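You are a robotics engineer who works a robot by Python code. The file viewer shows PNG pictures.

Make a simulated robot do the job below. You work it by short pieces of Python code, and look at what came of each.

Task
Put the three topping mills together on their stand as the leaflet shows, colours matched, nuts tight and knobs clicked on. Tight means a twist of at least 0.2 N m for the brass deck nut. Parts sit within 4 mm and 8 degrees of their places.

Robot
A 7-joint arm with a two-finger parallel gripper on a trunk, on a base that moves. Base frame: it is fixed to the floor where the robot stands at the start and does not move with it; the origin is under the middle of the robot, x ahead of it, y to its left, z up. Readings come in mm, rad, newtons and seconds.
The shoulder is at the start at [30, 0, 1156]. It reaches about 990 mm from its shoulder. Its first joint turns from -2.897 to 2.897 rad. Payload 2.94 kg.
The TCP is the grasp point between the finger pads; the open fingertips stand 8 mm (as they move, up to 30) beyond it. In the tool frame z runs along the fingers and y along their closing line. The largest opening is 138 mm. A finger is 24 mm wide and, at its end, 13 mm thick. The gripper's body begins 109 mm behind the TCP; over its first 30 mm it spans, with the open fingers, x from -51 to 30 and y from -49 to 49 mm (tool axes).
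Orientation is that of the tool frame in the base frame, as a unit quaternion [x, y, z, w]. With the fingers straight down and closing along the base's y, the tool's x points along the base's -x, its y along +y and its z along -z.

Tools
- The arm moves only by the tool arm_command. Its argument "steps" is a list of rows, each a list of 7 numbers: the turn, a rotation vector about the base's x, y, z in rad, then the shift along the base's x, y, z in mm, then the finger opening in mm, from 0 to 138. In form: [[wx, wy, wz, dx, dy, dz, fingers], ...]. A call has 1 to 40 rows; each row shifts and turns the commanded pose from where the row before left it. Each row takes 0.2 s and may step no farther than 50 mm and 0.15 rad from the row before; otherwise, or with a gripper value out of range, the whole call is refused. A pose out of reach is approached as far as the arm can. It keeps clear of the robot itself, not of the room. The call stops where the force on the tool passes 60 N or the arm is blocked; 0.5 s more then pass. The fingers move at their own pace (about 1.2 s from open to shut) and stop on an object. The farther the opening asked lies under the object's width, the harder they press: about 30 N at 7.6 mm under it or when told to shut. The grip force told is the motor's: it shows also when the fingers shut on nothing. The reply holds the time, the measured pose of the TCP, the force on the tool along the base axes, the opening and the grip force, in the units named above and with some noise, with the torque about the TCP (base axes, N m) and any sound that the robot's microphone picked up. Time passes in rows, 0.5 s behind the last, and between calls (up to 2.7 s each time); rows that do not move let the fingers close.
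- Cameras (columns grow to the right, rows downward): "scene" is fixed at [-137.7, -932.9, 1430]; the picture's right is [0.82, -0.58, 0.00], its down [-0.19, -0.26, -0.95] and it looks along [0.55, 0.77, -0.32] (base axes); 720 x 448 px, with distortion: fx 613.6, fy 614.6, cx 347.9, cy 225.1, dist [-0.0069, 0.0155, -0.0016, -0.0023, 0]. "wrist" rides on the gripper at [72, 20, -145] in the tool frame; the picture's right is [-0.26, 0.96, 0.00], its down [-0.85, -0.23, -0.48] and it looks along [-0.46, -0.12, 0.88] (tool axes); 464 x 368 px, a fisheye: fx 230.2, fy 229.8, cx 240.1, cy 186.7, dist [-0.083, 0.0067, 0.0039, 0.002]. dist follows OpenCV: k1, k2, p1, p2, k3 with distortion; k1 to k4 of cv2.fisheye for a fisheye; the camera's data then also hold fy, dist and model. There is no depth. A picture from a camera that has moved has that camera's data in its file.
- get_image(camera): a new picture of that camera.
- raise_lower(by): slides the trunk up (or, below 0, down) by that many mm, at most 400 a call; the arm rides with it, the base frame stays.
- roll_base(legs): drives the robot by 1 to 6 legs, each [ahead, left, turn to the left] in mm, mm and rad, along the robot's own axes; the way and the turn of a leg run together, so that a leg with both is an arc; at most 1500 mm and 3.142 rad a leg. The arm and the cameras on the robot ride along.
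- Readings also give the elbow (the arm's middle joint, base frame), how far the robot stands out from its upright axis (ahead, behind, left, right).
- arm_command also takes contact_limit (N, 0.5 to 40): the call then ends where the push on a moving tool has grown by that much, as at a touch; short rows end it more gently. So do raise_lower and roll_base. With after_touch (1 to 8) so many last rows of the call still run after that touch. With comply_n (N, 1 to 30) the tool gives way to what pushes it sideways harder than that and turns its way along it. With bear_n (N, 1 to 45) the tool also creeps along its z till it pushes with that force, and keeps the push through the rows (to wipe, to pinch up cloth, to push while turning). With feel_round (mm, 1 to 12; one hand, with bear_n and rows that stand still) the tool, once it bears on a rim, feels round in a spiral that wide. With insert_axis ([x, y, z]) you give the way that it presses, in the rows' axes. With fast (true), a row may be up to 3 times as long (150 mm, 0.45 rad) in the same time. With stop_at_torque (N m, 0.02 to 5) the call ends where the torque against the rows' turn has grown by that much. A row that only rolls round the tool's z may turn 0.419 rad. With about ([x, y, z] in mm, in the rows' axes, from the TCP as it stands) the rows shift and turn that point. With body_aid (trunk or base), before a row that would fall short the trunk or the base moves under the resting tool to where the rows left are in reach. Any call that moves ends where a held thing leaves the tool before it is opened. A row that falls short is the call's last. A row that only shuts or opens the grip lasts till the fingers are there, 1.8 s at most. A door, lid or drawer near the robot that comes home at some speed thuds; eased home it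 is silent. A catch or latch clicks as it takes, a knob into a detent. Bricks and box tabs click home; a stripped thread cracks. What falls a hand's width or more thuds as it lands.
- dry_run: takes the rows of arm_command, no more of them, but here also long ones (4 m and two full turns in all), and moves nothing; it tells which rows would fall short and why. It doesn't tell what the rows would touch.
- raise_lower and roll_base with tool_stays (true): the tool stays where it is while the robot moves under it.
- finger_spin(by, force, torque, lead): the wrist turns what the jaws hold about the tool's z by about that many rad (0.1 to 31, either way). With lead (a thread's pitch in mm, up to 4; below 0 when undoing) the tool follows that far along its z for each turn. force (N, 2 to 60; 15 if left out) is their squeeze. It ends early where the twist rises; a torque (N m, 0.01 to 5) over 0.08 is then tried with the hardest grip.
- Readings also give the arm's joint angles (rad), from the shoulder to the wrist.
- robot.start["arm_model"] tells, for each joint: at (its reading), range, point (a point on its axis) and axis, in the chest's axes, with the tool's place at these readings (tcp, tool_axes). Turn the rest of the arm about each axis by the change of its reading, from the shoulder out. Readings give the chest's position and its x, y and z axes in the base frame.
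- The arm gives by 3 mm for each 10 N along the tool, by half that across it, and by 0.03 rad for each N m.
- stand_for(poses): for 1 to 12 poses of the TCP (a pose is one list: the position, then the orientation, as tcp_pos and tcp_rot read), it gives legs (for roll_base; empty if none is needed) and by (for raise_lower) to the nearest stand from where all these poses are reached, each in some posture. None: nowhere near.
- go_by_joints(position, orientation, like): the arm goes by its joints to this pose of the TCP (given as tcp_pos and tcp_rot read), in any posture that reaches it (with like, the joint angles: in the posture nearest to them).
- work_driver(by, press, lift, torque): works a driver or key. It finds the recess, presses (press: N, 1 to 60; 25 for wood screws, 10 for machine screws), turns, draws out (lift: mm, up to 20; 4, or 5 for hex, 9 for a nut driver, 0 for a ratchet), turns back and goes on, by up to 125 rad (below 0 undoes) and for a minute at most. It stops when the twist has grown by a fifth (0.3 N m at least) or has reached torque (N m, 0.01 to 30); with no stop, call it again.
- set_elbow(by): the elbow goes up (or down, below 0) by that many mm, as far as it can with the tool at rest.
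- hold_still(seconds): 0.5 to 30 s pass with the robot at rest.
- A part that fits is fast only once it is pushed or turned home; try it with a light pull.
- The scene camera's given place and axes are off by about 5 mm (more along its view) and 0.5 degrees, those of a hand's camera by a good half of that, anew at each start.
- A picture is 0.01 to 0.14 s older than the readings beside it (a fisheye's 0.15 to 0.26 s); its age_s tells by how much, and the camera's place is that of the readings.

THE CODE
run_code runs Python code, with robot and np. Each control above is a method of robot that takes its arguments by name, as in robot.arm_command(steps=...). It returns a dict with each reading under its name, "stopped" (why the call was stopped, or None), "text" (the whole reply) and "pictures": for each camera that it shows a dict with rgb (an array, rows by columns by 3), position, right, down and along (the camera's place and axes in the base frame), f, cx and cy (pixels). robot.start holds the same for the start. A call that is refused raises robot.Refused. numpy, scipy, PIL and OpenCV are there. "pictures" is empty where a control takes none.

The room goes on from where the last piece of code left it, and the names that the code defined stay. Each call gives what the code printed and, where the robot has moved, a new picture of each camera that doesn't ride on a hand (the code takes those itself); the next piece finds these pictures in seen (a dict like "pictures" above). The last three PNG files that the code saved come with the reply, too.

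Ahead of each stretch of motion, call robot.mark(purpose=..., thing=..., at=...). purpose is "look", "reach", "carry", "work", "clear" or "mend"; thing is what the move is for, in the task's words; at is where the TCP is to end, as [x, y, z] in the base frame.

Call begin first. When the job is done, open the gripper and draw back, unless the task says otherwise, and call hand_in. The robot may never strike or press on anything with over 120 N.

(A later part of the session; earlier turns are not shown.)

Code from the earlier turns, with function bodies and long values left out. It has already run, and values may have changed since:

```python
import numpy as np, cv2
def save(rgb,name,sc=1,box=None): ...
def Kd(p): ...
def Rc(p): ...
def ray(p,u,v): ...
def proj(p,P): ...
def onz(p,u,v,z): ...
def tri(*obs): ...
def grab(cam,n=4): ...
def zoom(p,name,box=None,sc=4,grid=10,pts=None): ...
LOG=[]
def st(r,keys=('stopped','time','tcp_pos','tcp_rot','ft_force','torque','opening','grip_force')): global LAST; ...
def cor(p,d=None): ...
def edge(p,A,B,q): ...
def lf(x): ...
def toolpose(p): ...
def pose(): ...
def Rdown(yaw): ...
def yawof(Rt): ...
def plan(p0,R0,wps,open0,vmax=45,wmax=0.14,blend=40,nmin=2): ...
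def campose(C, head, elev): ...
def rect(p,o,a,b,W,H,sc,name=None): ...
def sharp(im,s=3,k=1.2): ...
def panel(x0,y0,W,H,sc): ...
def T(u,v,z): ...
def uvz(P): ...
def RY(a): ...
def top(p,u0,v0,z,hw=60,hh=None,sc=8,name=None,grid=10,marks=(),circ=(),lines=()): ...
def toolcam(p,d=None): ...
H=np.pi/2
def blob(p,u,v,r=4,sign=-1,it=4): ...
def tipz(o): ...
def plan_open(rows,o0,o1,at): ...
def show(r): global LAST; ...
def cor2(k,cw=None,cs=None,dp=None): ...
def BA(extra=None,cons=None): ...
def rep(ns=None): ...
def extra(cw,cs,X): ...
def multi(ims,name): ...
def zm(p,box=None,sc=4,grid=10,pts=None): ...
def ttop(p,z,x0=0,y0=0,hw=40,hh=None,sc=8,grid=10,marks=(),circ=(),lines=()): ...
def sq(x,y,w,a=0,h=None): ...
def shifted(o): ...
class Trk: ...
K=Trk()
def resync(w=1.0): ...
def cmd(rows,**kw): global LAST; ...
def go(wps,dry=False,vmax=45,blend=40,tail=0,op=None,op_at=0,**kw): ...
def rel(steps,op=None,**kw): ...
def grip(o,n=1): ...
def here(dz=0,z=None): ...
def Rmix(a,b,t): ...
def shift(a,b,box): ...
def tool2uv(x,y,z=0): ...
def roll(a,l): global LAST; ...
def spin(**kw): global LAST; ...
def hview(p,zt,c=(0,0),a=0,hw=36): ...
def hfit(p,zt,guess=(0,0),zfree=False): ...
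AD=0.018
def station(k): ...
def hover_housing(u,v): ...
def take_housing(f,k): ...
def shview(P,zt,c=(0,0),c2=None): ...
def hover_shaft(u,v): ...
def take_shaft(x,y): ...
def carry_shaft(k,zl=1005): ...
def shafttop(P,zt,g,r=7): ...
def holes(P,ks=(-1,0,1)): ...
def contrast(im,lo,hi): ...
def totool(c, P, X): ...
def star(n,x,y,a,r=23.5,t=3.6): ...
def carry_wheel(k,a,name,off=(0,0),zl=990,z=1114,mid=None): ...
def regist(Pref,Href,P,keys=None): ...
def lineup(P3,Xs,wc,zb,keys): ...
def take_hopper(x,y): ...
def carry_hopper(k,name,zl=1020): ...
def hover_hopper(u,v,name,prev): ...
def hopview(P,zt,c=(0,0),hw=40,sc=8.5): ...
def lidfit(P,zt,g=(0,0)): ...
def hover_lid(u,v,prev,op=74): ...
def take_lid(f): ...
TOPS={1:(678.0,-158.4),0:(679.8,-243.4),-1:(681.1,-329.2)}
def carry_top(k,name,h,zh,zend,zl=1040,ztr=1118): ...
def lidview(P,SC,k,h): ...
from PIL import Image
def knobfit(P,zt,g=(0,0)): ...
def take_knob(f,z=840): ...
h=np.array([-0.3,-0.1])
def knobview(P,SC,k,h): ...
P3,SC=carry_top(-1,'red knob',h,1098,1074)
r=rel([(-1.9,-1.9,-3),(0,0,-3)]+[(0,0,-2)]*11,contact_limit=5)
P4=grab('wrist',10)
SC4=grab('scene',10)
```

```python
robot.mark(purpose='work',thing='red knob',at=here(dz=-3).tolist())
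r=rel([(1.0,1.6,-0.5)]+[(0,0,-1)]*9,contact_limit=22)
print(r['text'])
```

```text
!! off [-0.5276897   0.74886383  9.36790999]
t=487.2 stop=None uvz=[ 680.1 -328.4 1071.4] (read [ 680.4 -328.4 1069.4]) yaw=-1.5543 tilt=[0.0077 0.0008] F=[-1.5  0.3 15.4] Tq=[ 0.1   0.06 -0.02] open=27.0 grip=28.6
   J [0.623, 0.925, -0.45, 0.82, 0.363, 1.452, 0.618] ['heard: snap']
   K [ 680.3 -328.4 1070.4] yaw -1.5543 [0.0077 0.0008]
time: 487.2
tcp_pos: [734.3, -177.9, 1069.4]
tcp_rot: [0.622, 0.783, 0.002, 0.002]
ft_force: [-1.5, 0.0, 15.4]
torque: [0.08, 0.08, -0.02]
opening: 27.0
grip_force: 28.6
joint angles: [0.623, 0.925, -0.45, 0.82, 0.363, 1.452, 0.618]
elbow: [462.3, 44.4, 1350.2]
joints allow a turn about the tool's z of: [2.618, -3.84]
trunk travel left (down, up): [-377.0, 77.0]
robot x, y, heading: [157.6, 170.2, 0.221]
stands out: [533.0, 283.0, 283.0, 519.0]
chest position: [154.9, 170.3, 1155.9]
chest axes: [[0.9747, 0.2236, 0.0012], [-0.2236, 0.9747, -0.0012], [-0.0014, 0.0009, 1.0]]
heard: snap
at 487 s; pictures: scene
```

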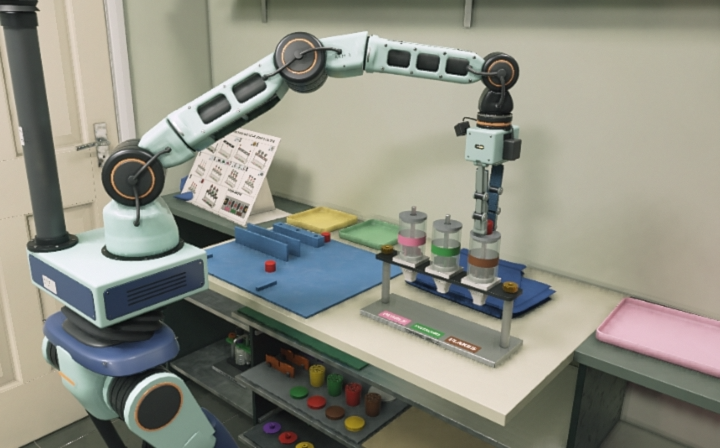

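```python
SCa=grab('scene',10); Pa=grab('wrist',6)
kp=K.p.copy()
K.p=K.p-np.array([0,0,9.3])
robot.mark(purpose='work',thing='red knob',at=(kp+np.array([0,0,2])).tolist())
r=rel([(0,0,4),(0,0,4)])
r=rel([(0,0,1)]*4+[(0,0,0)]*2,contact_limit=4)
SCb=grab('scene',10); Pb=grab('wrist',6)
box=(455,205,515,315)
multi([zm(SCa,box,9,10),zm(SCb,box,9,10)],'a.png')
```

```text
t=487.9 stop=None uvz=[ 680.3 -328.3 1071.7] (read [ 680.6 -328.4 1069.7]) yaw=-1.5547 tilt=[0.0064 0.0023] F=[ 0.1 -0.5  3. ] Tq=[-0.04  0.03  0.  ] open=27.0 grip=28.9
   J [0.621, 0.922, -0.45, 0.824, 0.361, 1.454, 0.618] 
   K [ 680.3 -328.4 1069.1] yaw -1.5543 [0.0077 0.0008]
t=489.3 stop=None uvz=[ 680.4 -328.6 1072.1] (read [ 681.2 -330.  1071.9]) yaw=-1.5540 tilt=[0.0062 0.0038] F=[-0.4 -0.6 -0.2] Tq=[-0.01  0.   -0.02] open=27.0 grip=28.8
   J [0.627, 0.923, -0.45, 0.81, 0.363, 1.464, 0.618] ['mean force: [0.33, -0.16, -0.42]']
   K [ 680.3 -328.4 1073.1] yaw -1.5543 [0.0077 0.0008]
at 489 s; pictures: scene, a.png
```

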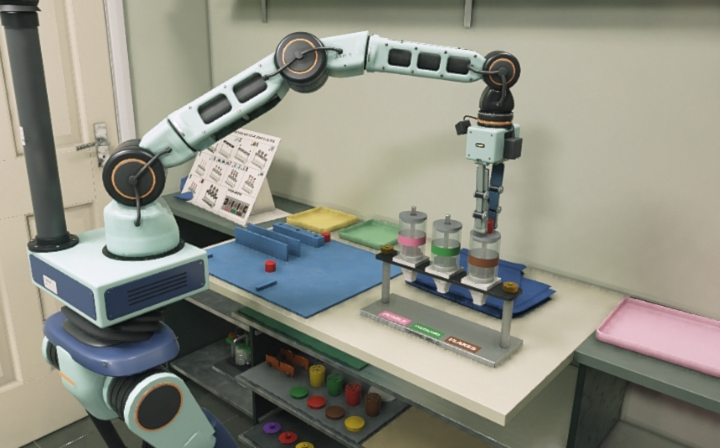

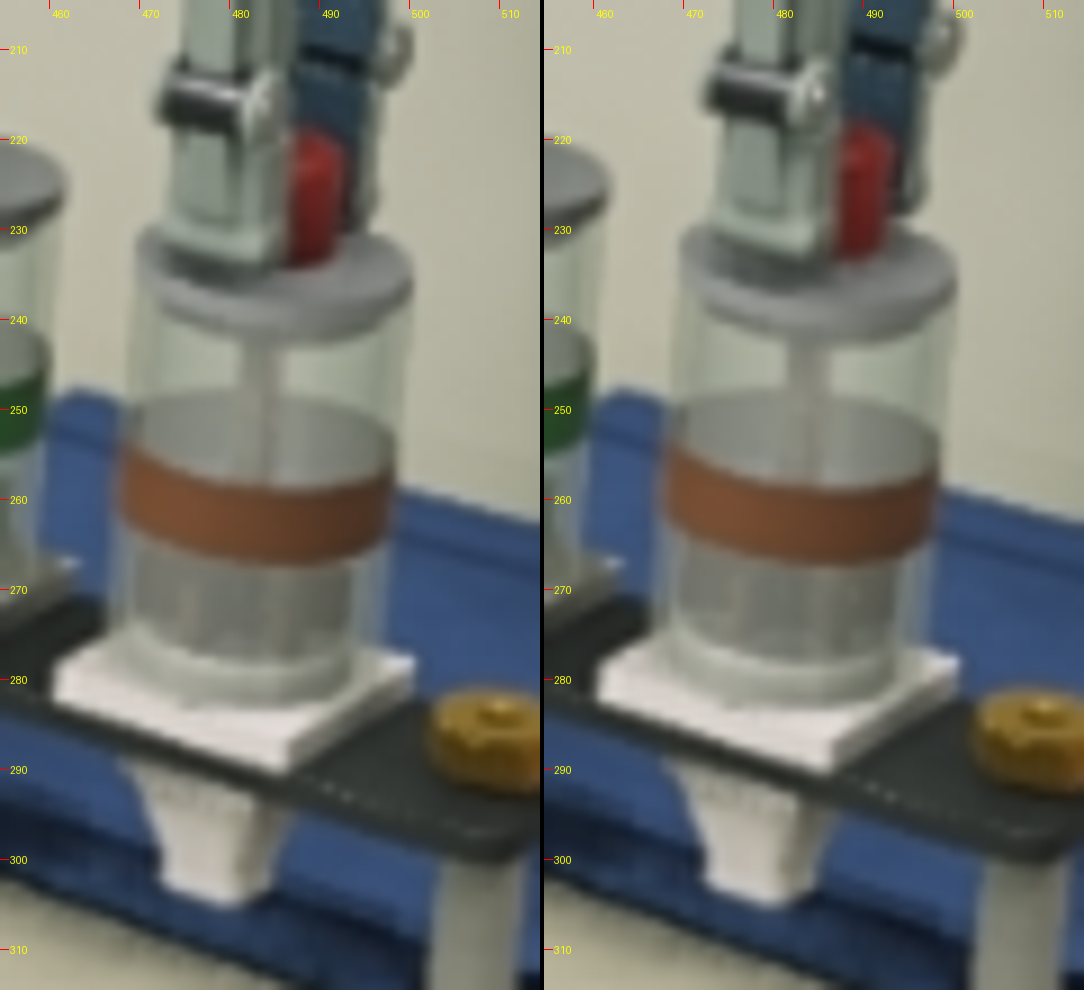

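```python
r=robot.hold_still(seconds=2.0); print(r['text'])
for L_ in LOG:
    if 'mean force' in L_ : 
        if L_['time']>200: print(L_['time'],L_['opening'],L_['grip_force'],uvz(L_['tcp_pos']).round(0),L_['mean force'])
```

```text
time: 491.3
tcp_pos: [735.4, -179.3, 1071.8]
tcp_rot: [0.622, 0.783, 0.004, 0.0]
ft_force: [-0.1, -0.4, -0.8]
mean force: [0.19, 0.02, -0.4]
torque: [0.02, -0.01, -0.01]
opening: 27.0
grip_force: 28.8
joint angles: [0.627, 0.923, -0.45, 0.812, 0.363, 1.464, 0.618]
elbow: [460.5, 44.6, 1349.0]
trunk travel left (down, up): [-377.0, 77.0]
robot x, y, heading: [157.6, 170.2, 0.221]
stands out: [533.0, 283.0, 283.0, 521.0]
chest position: [158.2, 169.5, 1156.0]
chest axes: [[0.9747, 0.2236, 0.0], [-0.2236, 0.9747, 0.0], [0.0, 0.0, 1.0]]
219.4 38.1 0.1 [ 682. -394.  962.] [-0.01, -0.35, 0.95]
242.3 38.1 0.0 [ 681. -394.  962.] [-0.08, 0.39, 0.18]
248.7 57.9 29.6 [718. 297. 886.] [0.02, -0.03, 0.16]
258.5 68.2 0.0 [ 681. -326.  962.] [-0.21, 0.11, 0.21]
265.0 57.9 29.8 [716. 368. 884.] [1.17, 0.14, 0.4]
273.7 67.1 0.1 [ 681. -242.  962.] [-0.73, -0.99, 0.12]
280.0 58.2 29.7 [718. 446. 884.] [-0.32, 0.23, 0.17]
288.5 68.4 0.1 [ 676. -157.  961.] [0.15, -0.23, 0.43]
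296.1 7.9 29.4 [837. 294. 925.] [-0.27, 0.13, 0.16]
304.4 25.9 0.1 [ 681. -330. 1031.] [-0.01, -0.18, 0.25]
311.2 8.0 29.9 [838. 368. 925.] [0.28, -0.12, 0.01]
319.5 26.2 0.0 [ 680. -243. 1033.] [0.26, -0.11, 0.38]
326.3 7.9 29.9 [838. 445. 924.] [-0.31, 0.01, -0.01]
334.6 25.8 0.1 [ 679. -159. 1032.] [-0.25, -0.29, -0.2]
339.0 59.9 0.1 [647. 351. 870.] [0.07, -0.57, 0.15]
341.8 47.0 27.0 [643. 347. 839.] [0.12, -0.95, 4.27]
354.5 57.5 0.0 [ 681. -329.  981.] [-0.18, -0.06, 0.16]
361.0 43.5 28.5 [832.  42. 839.] [0.03, 0.26, 0.75]
372.3 58.6 0.1 [ 677. -245.  980.] [0.51, 0.27, 0.17]
378.8 46.7 24.9 [747. 135. 839.] [0.02, 0.58, -0.17]
389.7 60.2 0.1 [ 679. -158.  981.] [0.15, 0.03, -0.21]
396.1 59.1 18.4 [732. 222. 875.] [0.1, 0.11, -0.09]
404.6 73.5 0.1 [ 683. -332. 1008.] [0.19, -0.09, 0.37]
410.5 59.4 20.7 [550.  65. 874.] [0.02, 0.16, 0.14]
417.8 73.6 0.1 [ 679. -243. 1006.] [0.28, -0.21, 0.16]
425.1 58.7 17.8 [628. 446. 874.] [0.01, -0.07, -0.03]
433.5 74.5 0.0 [ 678. -158. 1007.] [0.07, 0.25, -0.09]
438.6 58.3 28.9 [672.  41. 842.] [0.02, 0.09, -0.08]
446.4 74.4 0.1 [ 680. -331. 1058.] [0.3, 0.28, 0.59]
452.6 59.4 29.0 [659. 182. 842.] [0.03, 0.18, 0.1]
460.2 73.9 0.1 [ 679. -245. 1060.] [0.13, 0.15, 0.28]
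466.0 58.3 29.7 [845. 138. 843.] [-0.25, 0.29, 0.16]
473.6 72.4 0.1 [ 678. -157. 1059.] [0.11, -0.18, 0.15]
478.6 27.0 28.7 [774.  45. 840.] [-0.16, -0.15, -0.15]
489.3 27.0 28.8 [ 681. -330. 1072.] [0.33, -0.16, -0.42]
at 491 s; pictures: scene
```

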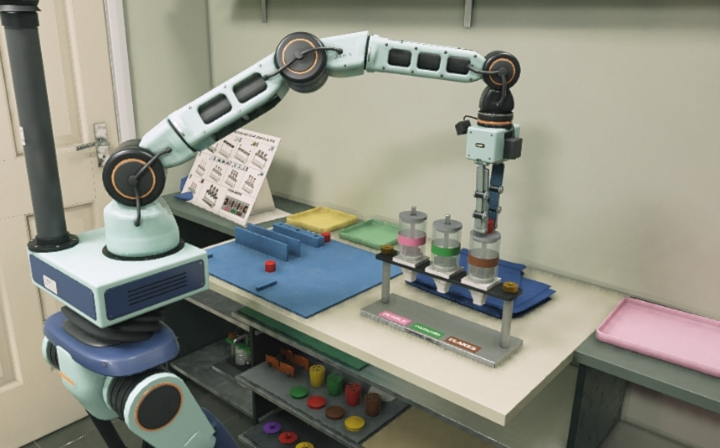

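```python
def hover_knob(u,v,yaw=-H,op=44):
    robot.mark(purpose='clear',thing='red knob',at=here(z=1110).tolist())
    grip(op)
    robot.mark(purpose='reach',thing='red knob',at=T(u,v,840).tolist())
    u0,v0,_=uvz(K.p); e=np.array([u,v]); d=e-np.array([u0,v0]); L=np.linalg.norm(d); d/=L
    m=np.array([u0,v0])+d*max((-90-v0)/d[1],0.45*L)
    go([(here(z=1116),),(T(*m,1104),RY((yaw-H)/2)),(T(*(e-d*8),945),RY(yaw)),(T(u,v,878),)],blend=22)
    P=grab('wrist',10); zt=K.p[2]-830
    multi([ttop(P,zt,0,0,26,26,12,5,circ=[(0,0,14)]),ttop(P,K.p[2]-806,0,0,26,26,12,5,circ=[(0,0,14)])],'a.png')
    Image.fromarray(P['rgb']).resize((464*2,368*2),Image.LANCZOS).save('b.png')
    return P
r=rel([(0,0,-2.6)])
P1=hover_knob(621.5,245.4)
```

```text
t=491.8 stop=None uvz=[ 681.5 -329.  1070.2] (read [ 681.1 -329.6 1069.2]) yaw=-1.5532 tilt=[0.0065 0.0044] F=[0.7 0.  0. ] Tq=[-0.03  0.04 -0.03] open=27.0 grip=28.2
   J [0.627, 0.925, -0.449, 0.815, 0.363, 1.457, 0.618] 
   K [ 680.3 -328.4 1070.5] yaw -1.5543 [0.0077 0.0008]
t=492.6 stop=None uvz=[ 681.5 -329.  1070.2] (read [ 681.1 -329.5 1069.2]) yaw=-1.5531 tilt=[0.0064 0.0042] F=[-0.3 -0.  -0.7] Tq=[ 0.03 -0.03  0.  ] open=44.0 grip=0.0
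   J [0.625, 0.925, -0.449, 0.817, 0.363, 1.457, 0.618] ['mean force: [-0.16, 0.1, -0.1]']
   K [ 680.3 -328.4 1070.5] yaw -1.5543 [0.0077 0.0008]
   dev [ 2.1 -2.7 -0.5] [ 0.0025  0.008  -0.0021]
t=496.6 stop=None uvz=[623.5 242.8 878.4] (read [623.8 242.5 876.7]) yaw=-1.5729 tilt=[-0.008   0.0025] F=[0.4 0.7 0.2] Tq=[-0.02  0.01  0.  ] open=44.0 grip=0.0
   J [-0.468, 0.588, -0.258, 2.072, 0.295, 0.522, 1.58] 
   K [622.6 244.  877.8] yaw -1.5719 [-0.004   0.0012]
at 497 s; pictures: scene, a.png, b.png
```

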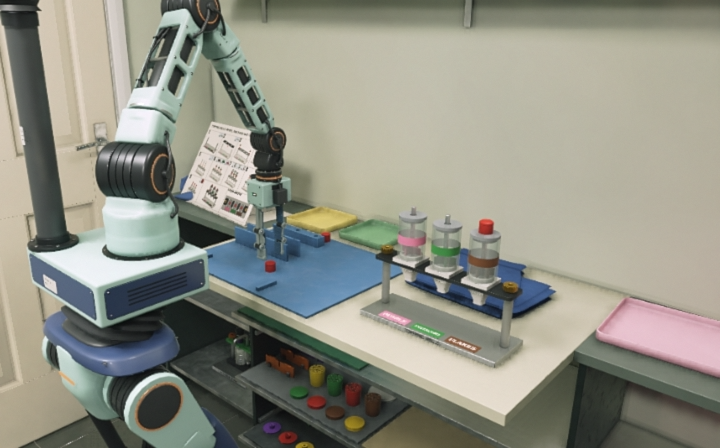

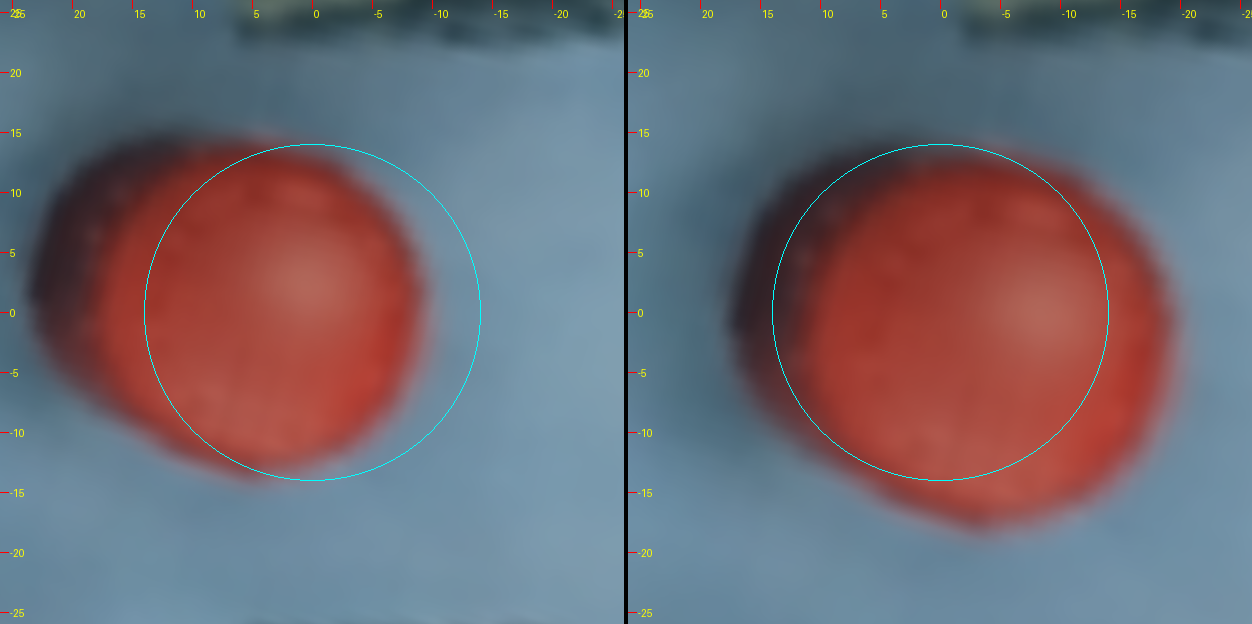

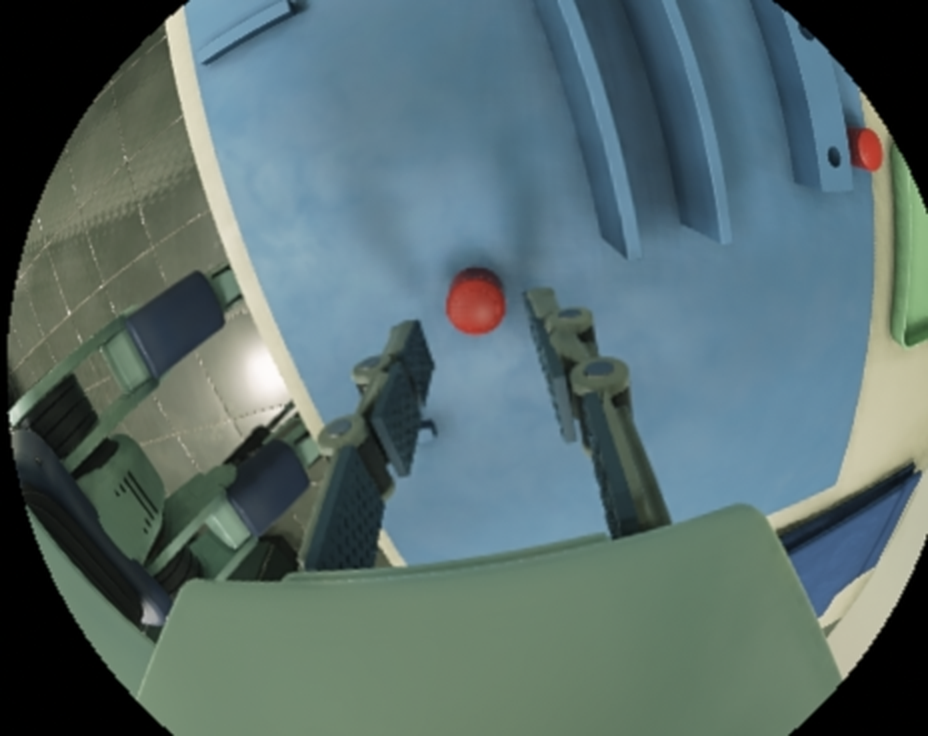

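```python
top(P1,883,298,830,40,40,8,'c.png')
P2=take_knob((4.0,0.4))
```

```text
t=497.9 stop=None uvz=[622.7 248.3 839.1] (read [622.1 247.4 839.1]) yaw=-1.5727 tilt=[-0.006   0.0021] F=[-0.2  0.1  0.1] Tq=[-0.03 -0.    0.  ] open=44.0 grip=0.0
   J [-0.445, 0.679, -0.216, 2.065, 0.333, 0.436, 1.557] 
   K [623. 248. 840.] yaw -1.5719 [-0.004   0.0012]
t=498.9 stop=None uvz=[622.7 248.4 839.1] (read [622.1 247.5 839.1]) yaw=-1.5727 tilt=[-0.0061  0.0021] F=[-0.1 -0.2  0.9] Tq=[-0.02 -0.01  0.  ] open=27.1 grip=26.5
   J [-0.445, 0.679, -0.216, 2.065, 0.333, 0.436, 1.557] ['mean force: [0.13, 0.16, 0.13]']
   K [623. 248. 840.] yaw -1.5719 [-0.004   0.0012]
at 499 s; pictures: scene, c.png, a.png
```

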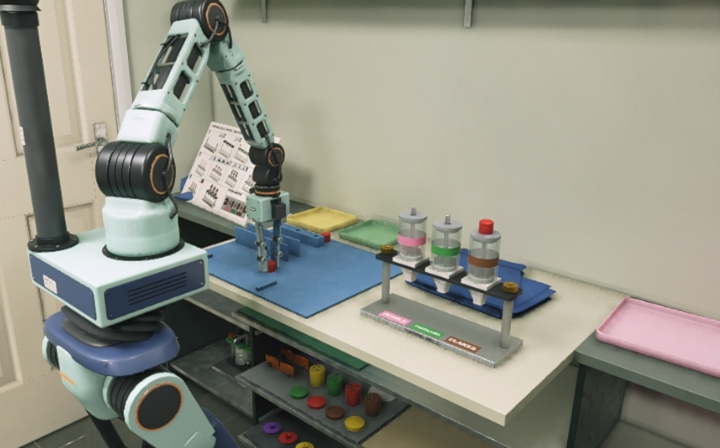

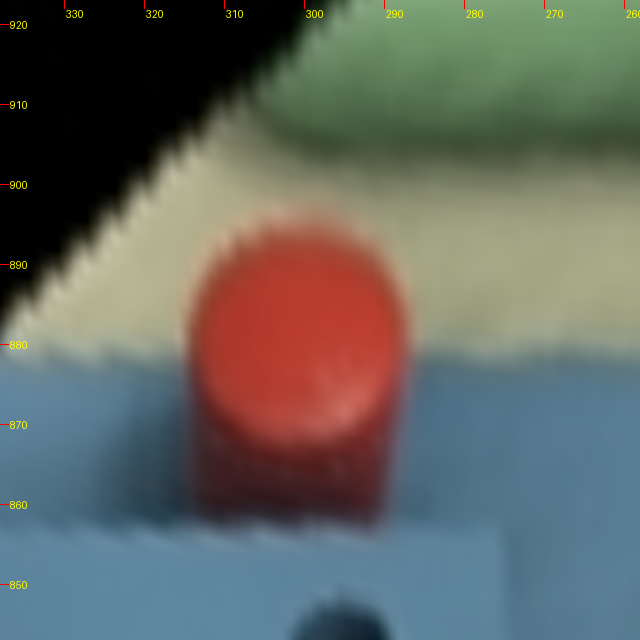

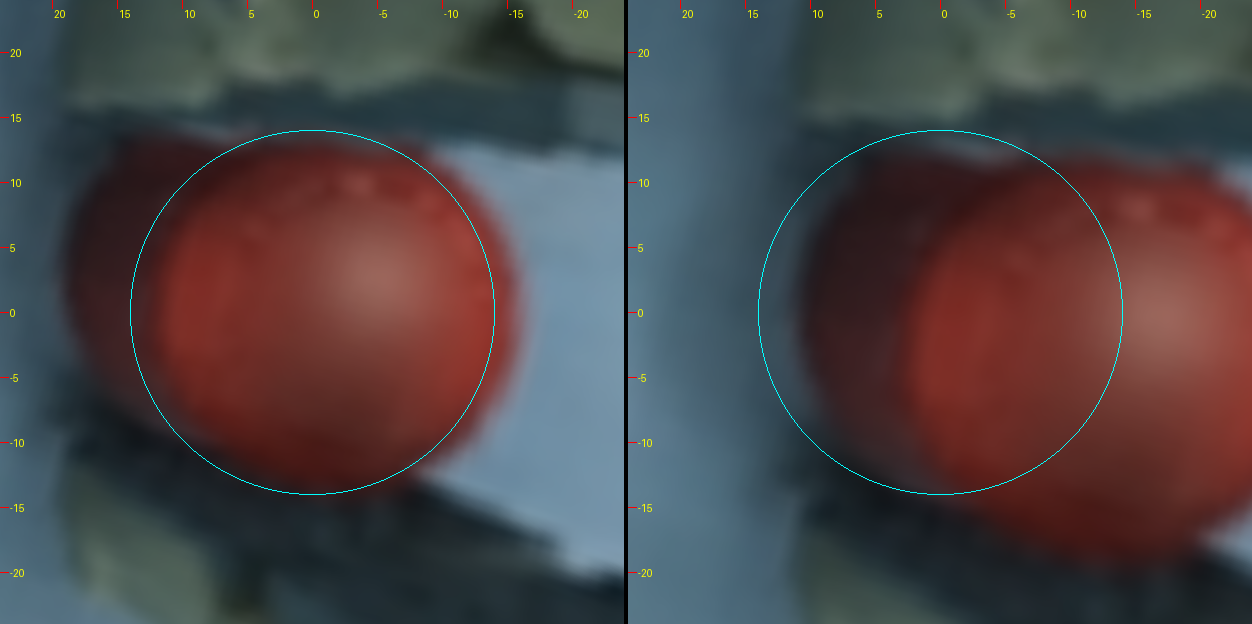

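```python
h=np.array([-1.8,-0.1])
P3,SC=carry_top(0,'red knob',h,1096,1070); knobview(P3,SC,0,h)
```

```text
dev [0.9 0.6 1.3] [0.0001 0.0033 0.0004]
t=502.9 stop=None uvz=[ 681.  -240.3 1098. ] (read [ 680.5 -241.7 1096.7]) yaw=-1.5524 tilt=[-0.0033  0.0001] F=[ 0.3 -0.3  0.2] Tq=[-0.   -0.01  0.02] open=27.1 grip=27.0
   J [0.398, 0.71, -0.538, 1.161, 0.347, 1.361, 0.668] 
   K [ 680.2 -241.4 1096.4] yaw -1.5527 [-0.0011  0.    ]
at 503 s; pictures: scene, a.png, b.png
```

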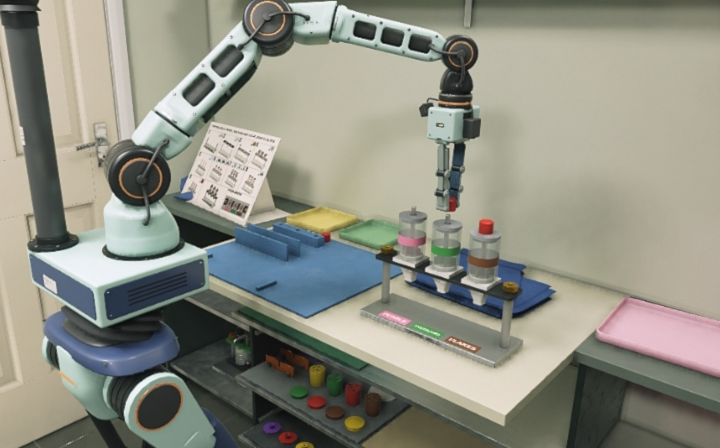

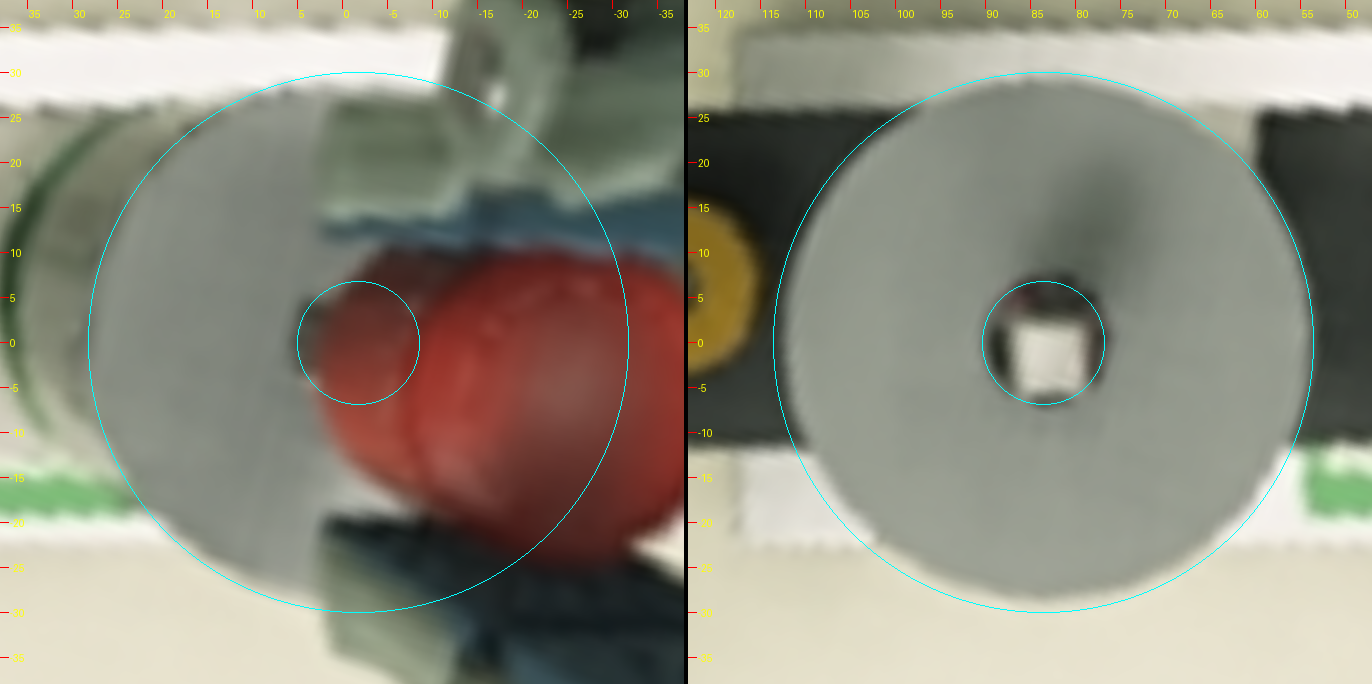

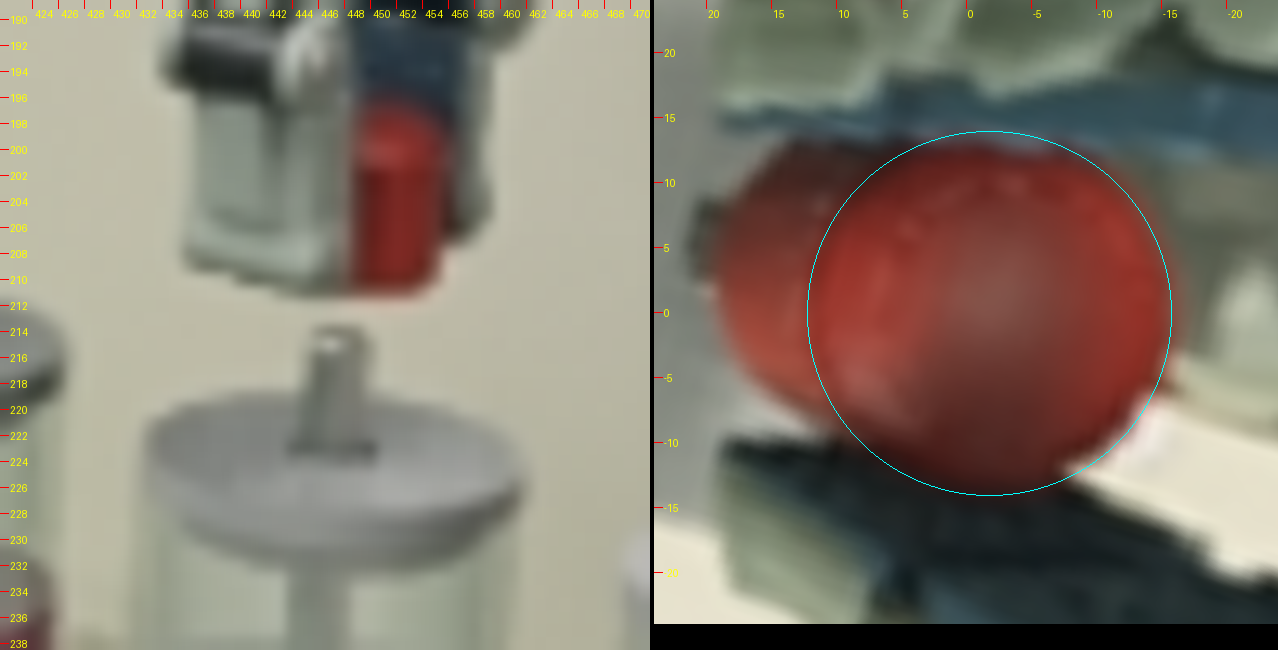

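```python
r=rel([(-0.4,0.1,-3),(0,0,-3)]+[(0,0,-2)]*10,contact_limit=5)
P4=grab('wrist',10); SC4=grab('scene',10); knobview(P4,SC4,0,h)
```

```text
t=505.6 stop=None uvz=[ 678.7 -241.3 1070.8] (read [ 679.9 -241.4 1071.1]) yaw=-1.5526 tilt=[-0.0007 -0.0001] F=[ 0.2 -0.2  0.7] Tq=[-0.01 -0.01  0.02] open=27.1 grip=26.9
   J [0.394, 0.724, -0.531, 1.213, 0.354, 1.295, 0.658] 
   K [ 679.8 -241.3 1070.4] yaw -1.5527 [-0.0011  0.    ]
at 506 s; pictures: scene, a.png, b.png
```

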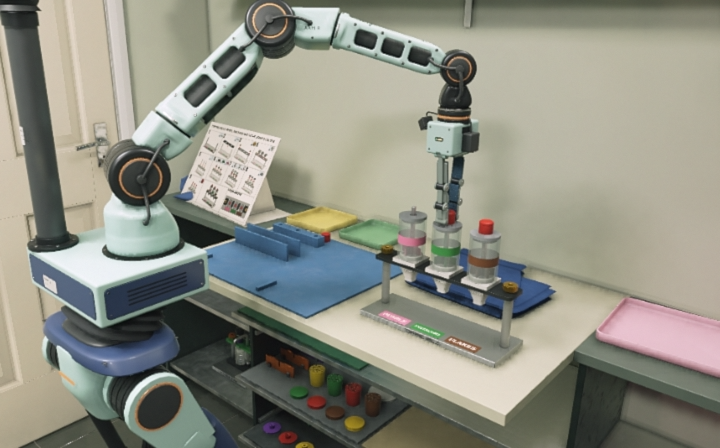

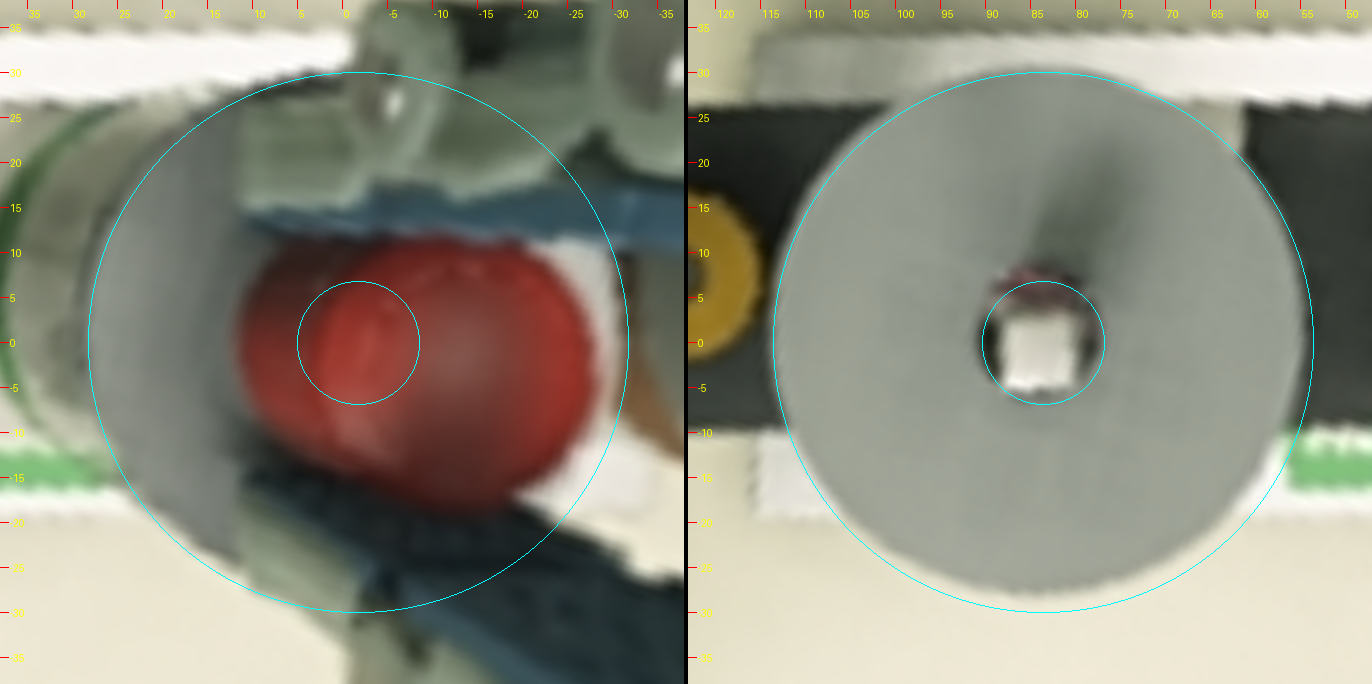

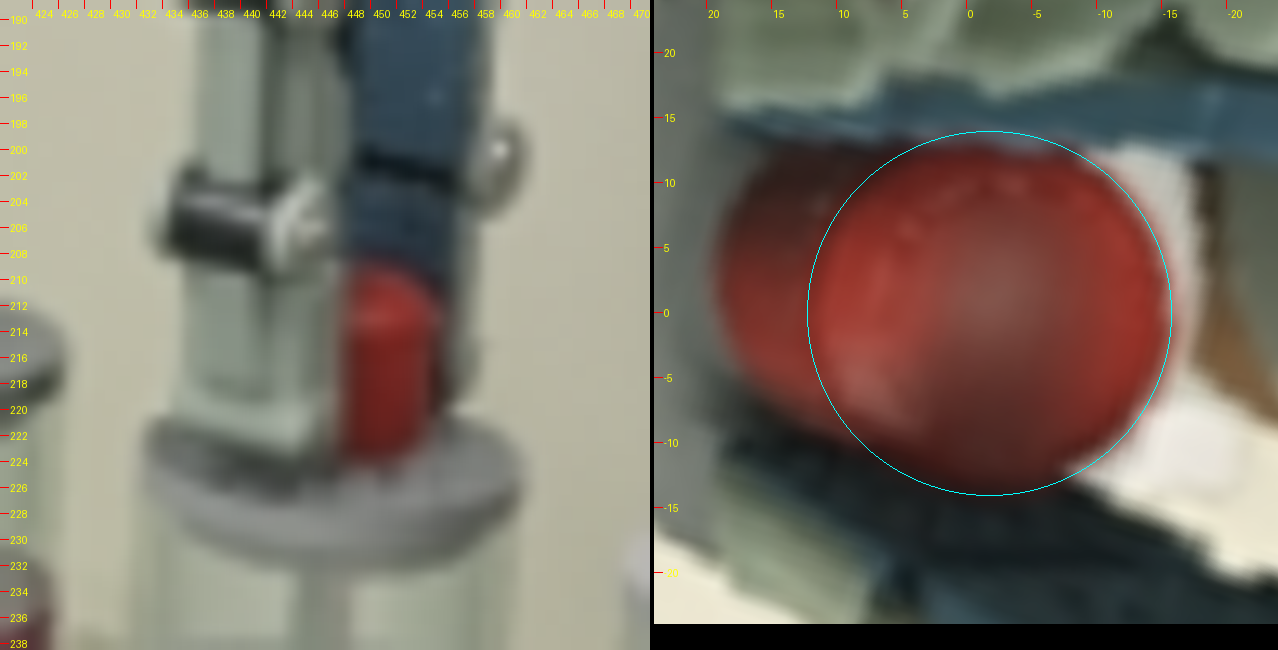

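```python
robot.mark(purpose='work',thing='red knob',at=here(dz=-1).tolist())
kp0=K.p.copy(); kR0=K.R.copy()
r=rel([(0.8,0.4,-1)]+[(0,0,-1)]*8,contact_limit=20)
print(r['stopped'])
```

```text
!! off [-1.41337372  1.16099073  7.54566881]
t=507.6 stop=None uvz=[ 680.  -239.4 1069. ] (read [ 678.3 -240.1 1069. ]) yaw=-1.5533 tilt=[ 0.0003 -0.0066] F=[-1.2  0.7 14.5] Tq=[-0.02  0.14  0.03] open=27.1 grip=25.9
   J [0.389, 0.724, -0.531, 1.22, 0.353, 1.285, 0.661] ['heard: snap']
   K [ 679.1 -239.7 1069. ] yaw -1.5533 [ 0.0003 -0.0066]
None
at 508 s; pictures: scene
```

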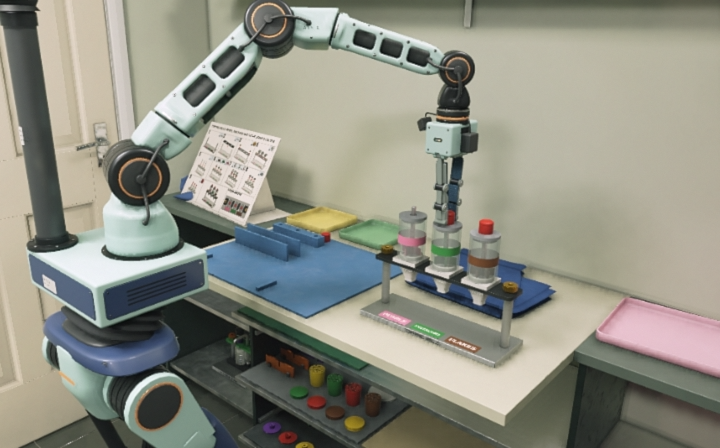

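```python
K.p=kp0+T(0.8,0.4,-9); K.R=kR0
robot.mark(purpose='work',thing='red knob',at=(K.p+np.array([0,0,11.5])).tolist())
r=rel([(0,0,4),(0,0,4)])
r=rel([(0,0,1.2)]*3+[(0,0,0)]*6,contact_limit=4)
```

```text
t=508.2 stop=None uvz=[ 680.2 -239.3 1071. ] (read [ 678.5 -240.3 1069.2]) yaw=-1.5541 tilt=[-0.0032 -0.0031] F=[-0.3 -1.8  1.8] Tq=[-0.08  0.06  0.02] open=27.1 grip=26.9
   J [0.389, 0.723, -0.531, 1.218, 0.351, 1.29, 0.663] 
   K [ 680.6 -240.9 1069.4] yaw -1.5527 [-0.0011  0.    ]
t=510.2 stop=None uvz=[ 679.3 -240.7 1072.1] (read [ 678.6 -240.9 1071.6]) yaw=-1.5523 tilt=[-0.002   0.0011] F=[ 0.2 -0.  -0.9] Tq=[ 0.    0.01 -0.01] open=27.1 grip=26.8
   J [0.393, 0.721, -0.531, 1.213, 0.353, 1.299, 0.661] ['mean force: [-0.18, 0.1, -0.47]']
   K [ 680.6 -240.9 1073. ] yaw -1.5527 [-0.0011  0.    ]
at 510 s; pictures: scene
```

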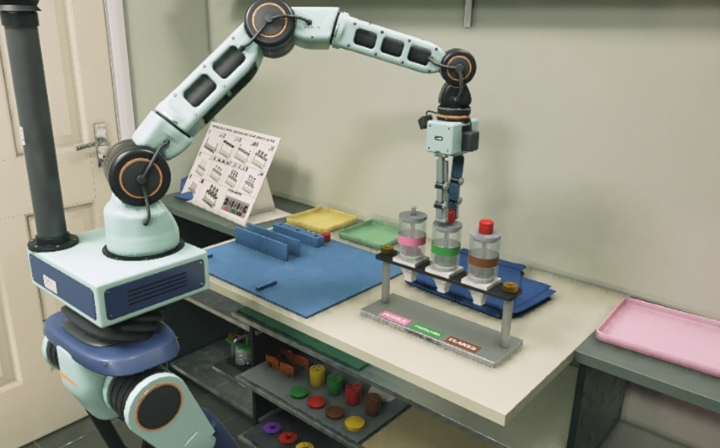

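```python
r=rel([(0,0,-3.0)])
P1=hover_knob(882,300.7,yaw=0.0)
```

```text
t=510.9 stop=None uvz=[ 680.5 -240.4 1070.1] (read [ 680.  -240.3 1069.9]) yaw=-1.5535 tilt=[-0.0015  0.001 ] F=[-0.1  0.4 -0.2] Tq=[-0.02  0.02  0.  ] open=27.1 grip=26.0
   J [0.391, 0.723, -0.529, 1.216, 0.353, 1.292, 0.661] 
   K [ 680.6 -240.9 1070. ] yaw -1.5527 [-0.0011  0.    ]
t=511.4 stop=None uvz=[ 680.4 -240.5 1070.1] (read [ 679.9 -240.3 1070. ]) yaw=-1.5533 tilt=[-0.0015  0.0009] F=[-0.3  0.5 -0.3] Tq=[-0.   -0.01 -0.02] open=43.6 grip=0.1
   J [0.393, 0.724, -0.529, 1.215, 0.353, 1.292, 0.661] ['mean force: [-0.07, -0.26, -0.06]']
   K [ 680.6 -240.9 1070. ] yaw -1.5527 [-0.0011  0.    ]
   dev [ 0.3  1.9 -0.1] [0.0019 0.0033 0.0035]
t=515.4 stop=None uvz=[882.1 303.2 879. ] (read [882.6 301.9 876.8]) yaw=0.0035 tilt=[-0.0033  0.0019] F=[-0.2  0.1  0. ] Tq=[0. 0. 0.] open=43.6 grip=0.0
   J [-0.274, 1.21, -0.108, 0.757, 0.11, 1.183, 0.204] 
   K [882.2 301.6 878. ] yaw 0.0017 [-0.0016  0.0009]
at 515 s; pictures: scene, a.png, b.png
```

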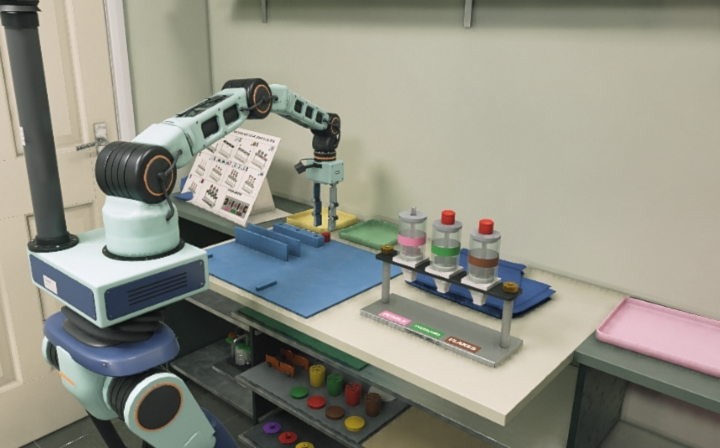

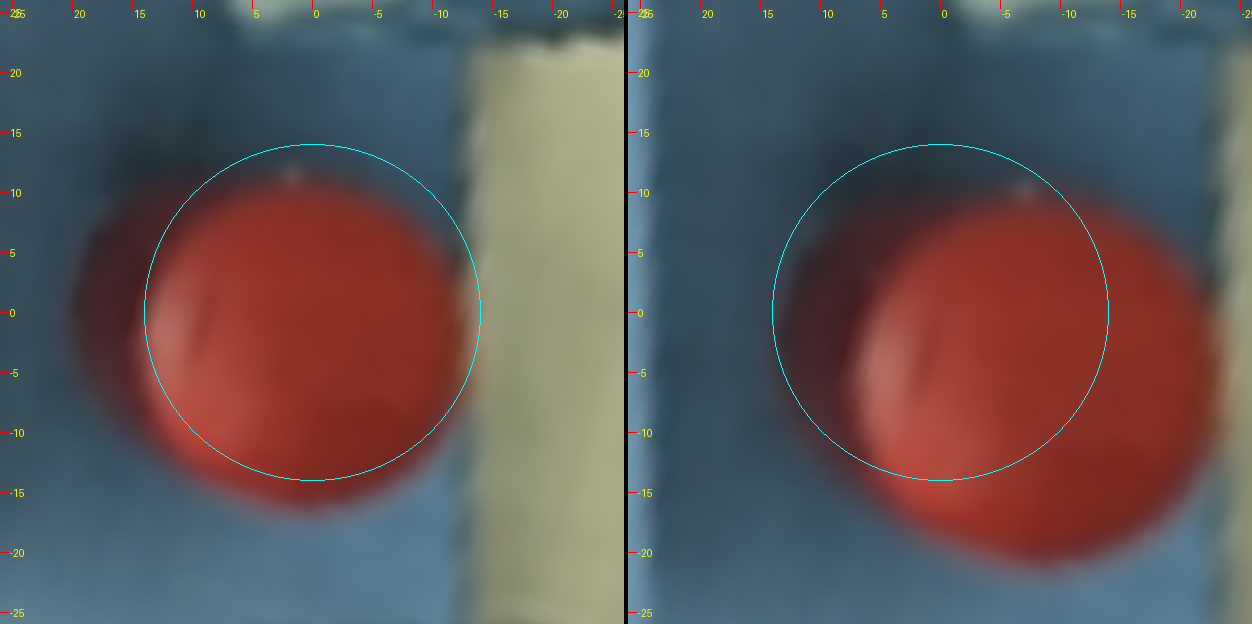

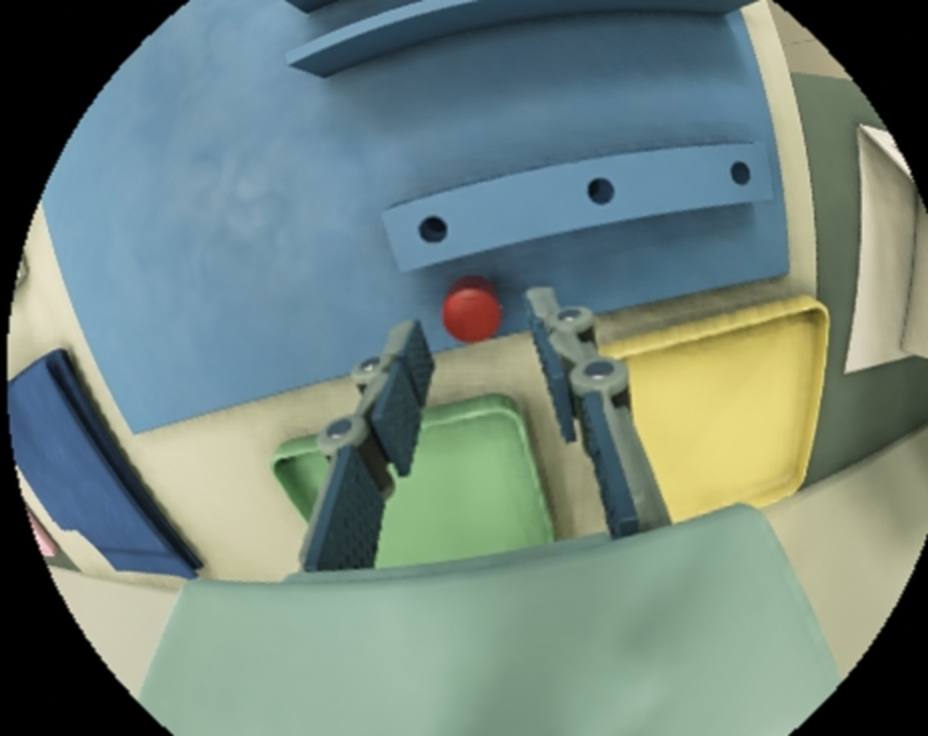

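```python
P2=take_knob((0.5,-2.9))
```

```text
t=516.8 stop=None uvz=[881.  299.8 838.8] (read [881.3 297.9 839.5]) yaw=0.0043 tilt=[-0.0046  0.0011] F=[-0.   0.9 -0.3] Tq=[-0.04 -0.01  0.01] open=43.6 grip=0.0
   J [-0.269, 1.264, -0.103, 0.759, 0.112, 1.124, 0.201] 
   K [881.7 298.7 840. ] yaw 0.0017 [-0.0016  0.0009]
t=517.7 stop=None uvz=[881.  299.8 838.8] (read [881.3 298.  839.4]) yaw=0.0043 tilt=[-0.0045  0.0012] F=[-0.1 -0.4 -0.3] Tq=[0.01 0.02 0.  ] open=27.3 grip=27.3
   J [-0.269, 1.264, -0.103, 0.759, 0.112, 1.124, 0.201] ['mean force: [0.08, 0.14, 0.02]']
   K [881.7 298.7 840. ] yaw 0.0017 [-0.0016  0.0009]
at 518 s; pictures: scene, a.png
```

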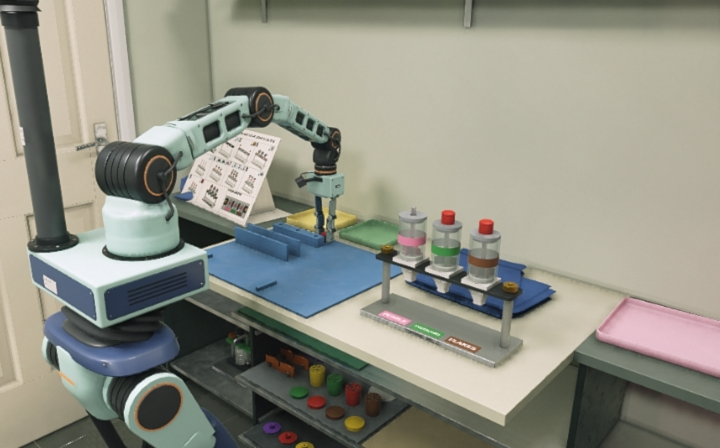

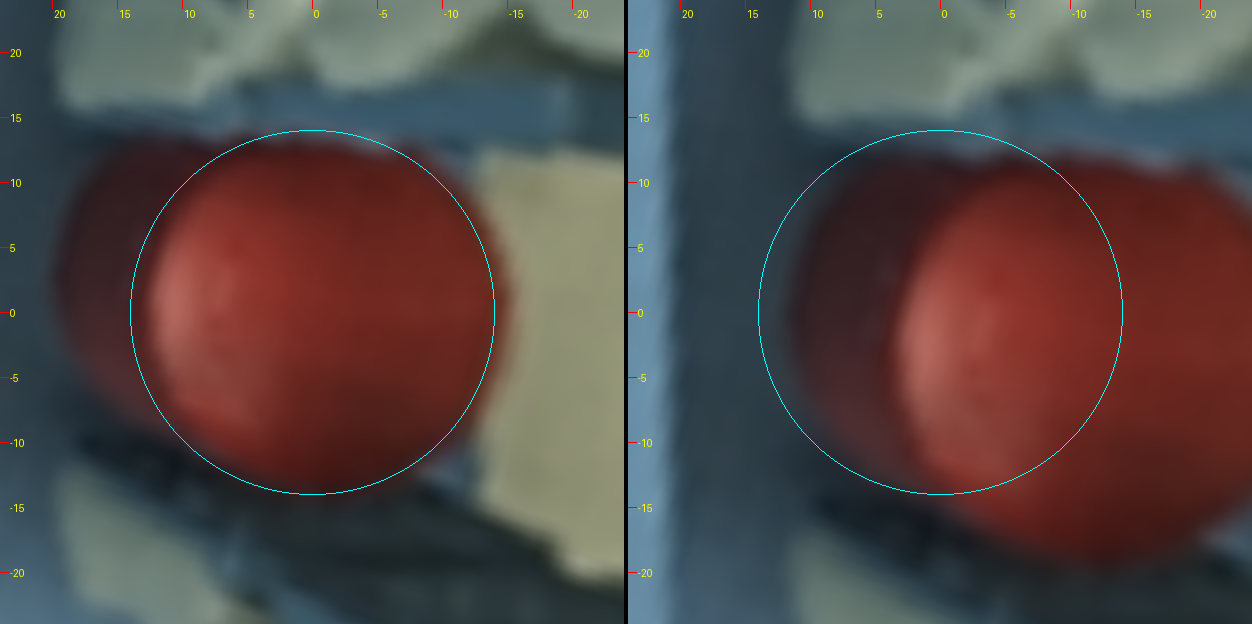

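```python
h=np.array([-1.0,-0.1])
s=np.array([678.5,-157.3]); robot.mark(purpose='carry',thing='red knob',at=T(*s,1070).tolist())
e=s-uvz(RY(AD)@np.array([h[0],h[1],0]))[:2]
u0,v0,_=uvz(K.p); dirn=np.array([u0,v0])-s; L=np.linalg.norm(dirn); dirn/=L
go([(here(z=930),),(T(*(s+dirn*330),1040),),(T(*(s+dirn*110),1114),RY(AD)),(T(*(e+dirn*10),1114),),(T(*e,1096),)],blend=30,tail=1)
P3=grab('wrist',10); SC=grab('scene',10)
def knobview0(P,SC,h):
    z=K.p[2]
    multi([ttop(P,z-1038,0,0,38,38,9,5,circ=[(h[0],h[1],29.3),(h[0],h[1],6.8)]),ttop(P,z-1038,0,-85,38,38,9,5,circ=[(h[0],h[1]-85.3,29.3)])],'a.png')
    q=proj(cor(SC),T(*TOPS[1],1054))[0]; multi([zm(SC,(q[0]-25,q[1]-25,q[0]+25,q[1]+25),13,2),ttop(P,10,0,0,24,24,13,5,circ=[(*h,14)])],'b.png')
knobview0(P3,SC,h)
```

```text
dev [-2.2  1.7 -2.1] [ 0.0013  0.0012 -0.0035]
t=521.6 stop=None uvz=[ 676.  -154.9 1094.4] (read [ 674.6 -156.2 1093.4]) yaw=0.0145 tilt=[-0.0011  0.0013] F=[-0.2 -0.8  1. ] Tq=[-0.04 -0.01  0.01] open=27.3 grip=26.9
   J [0.408, 0.504, -0.246, 1.44, 0.126, 1.215, -0.668] 
   K [ 676.8 -156.7 1095.3] yaw 0.0168 [-0.0004  0.0004]
at 522 s; pictures: scene, a.png, b.png
```

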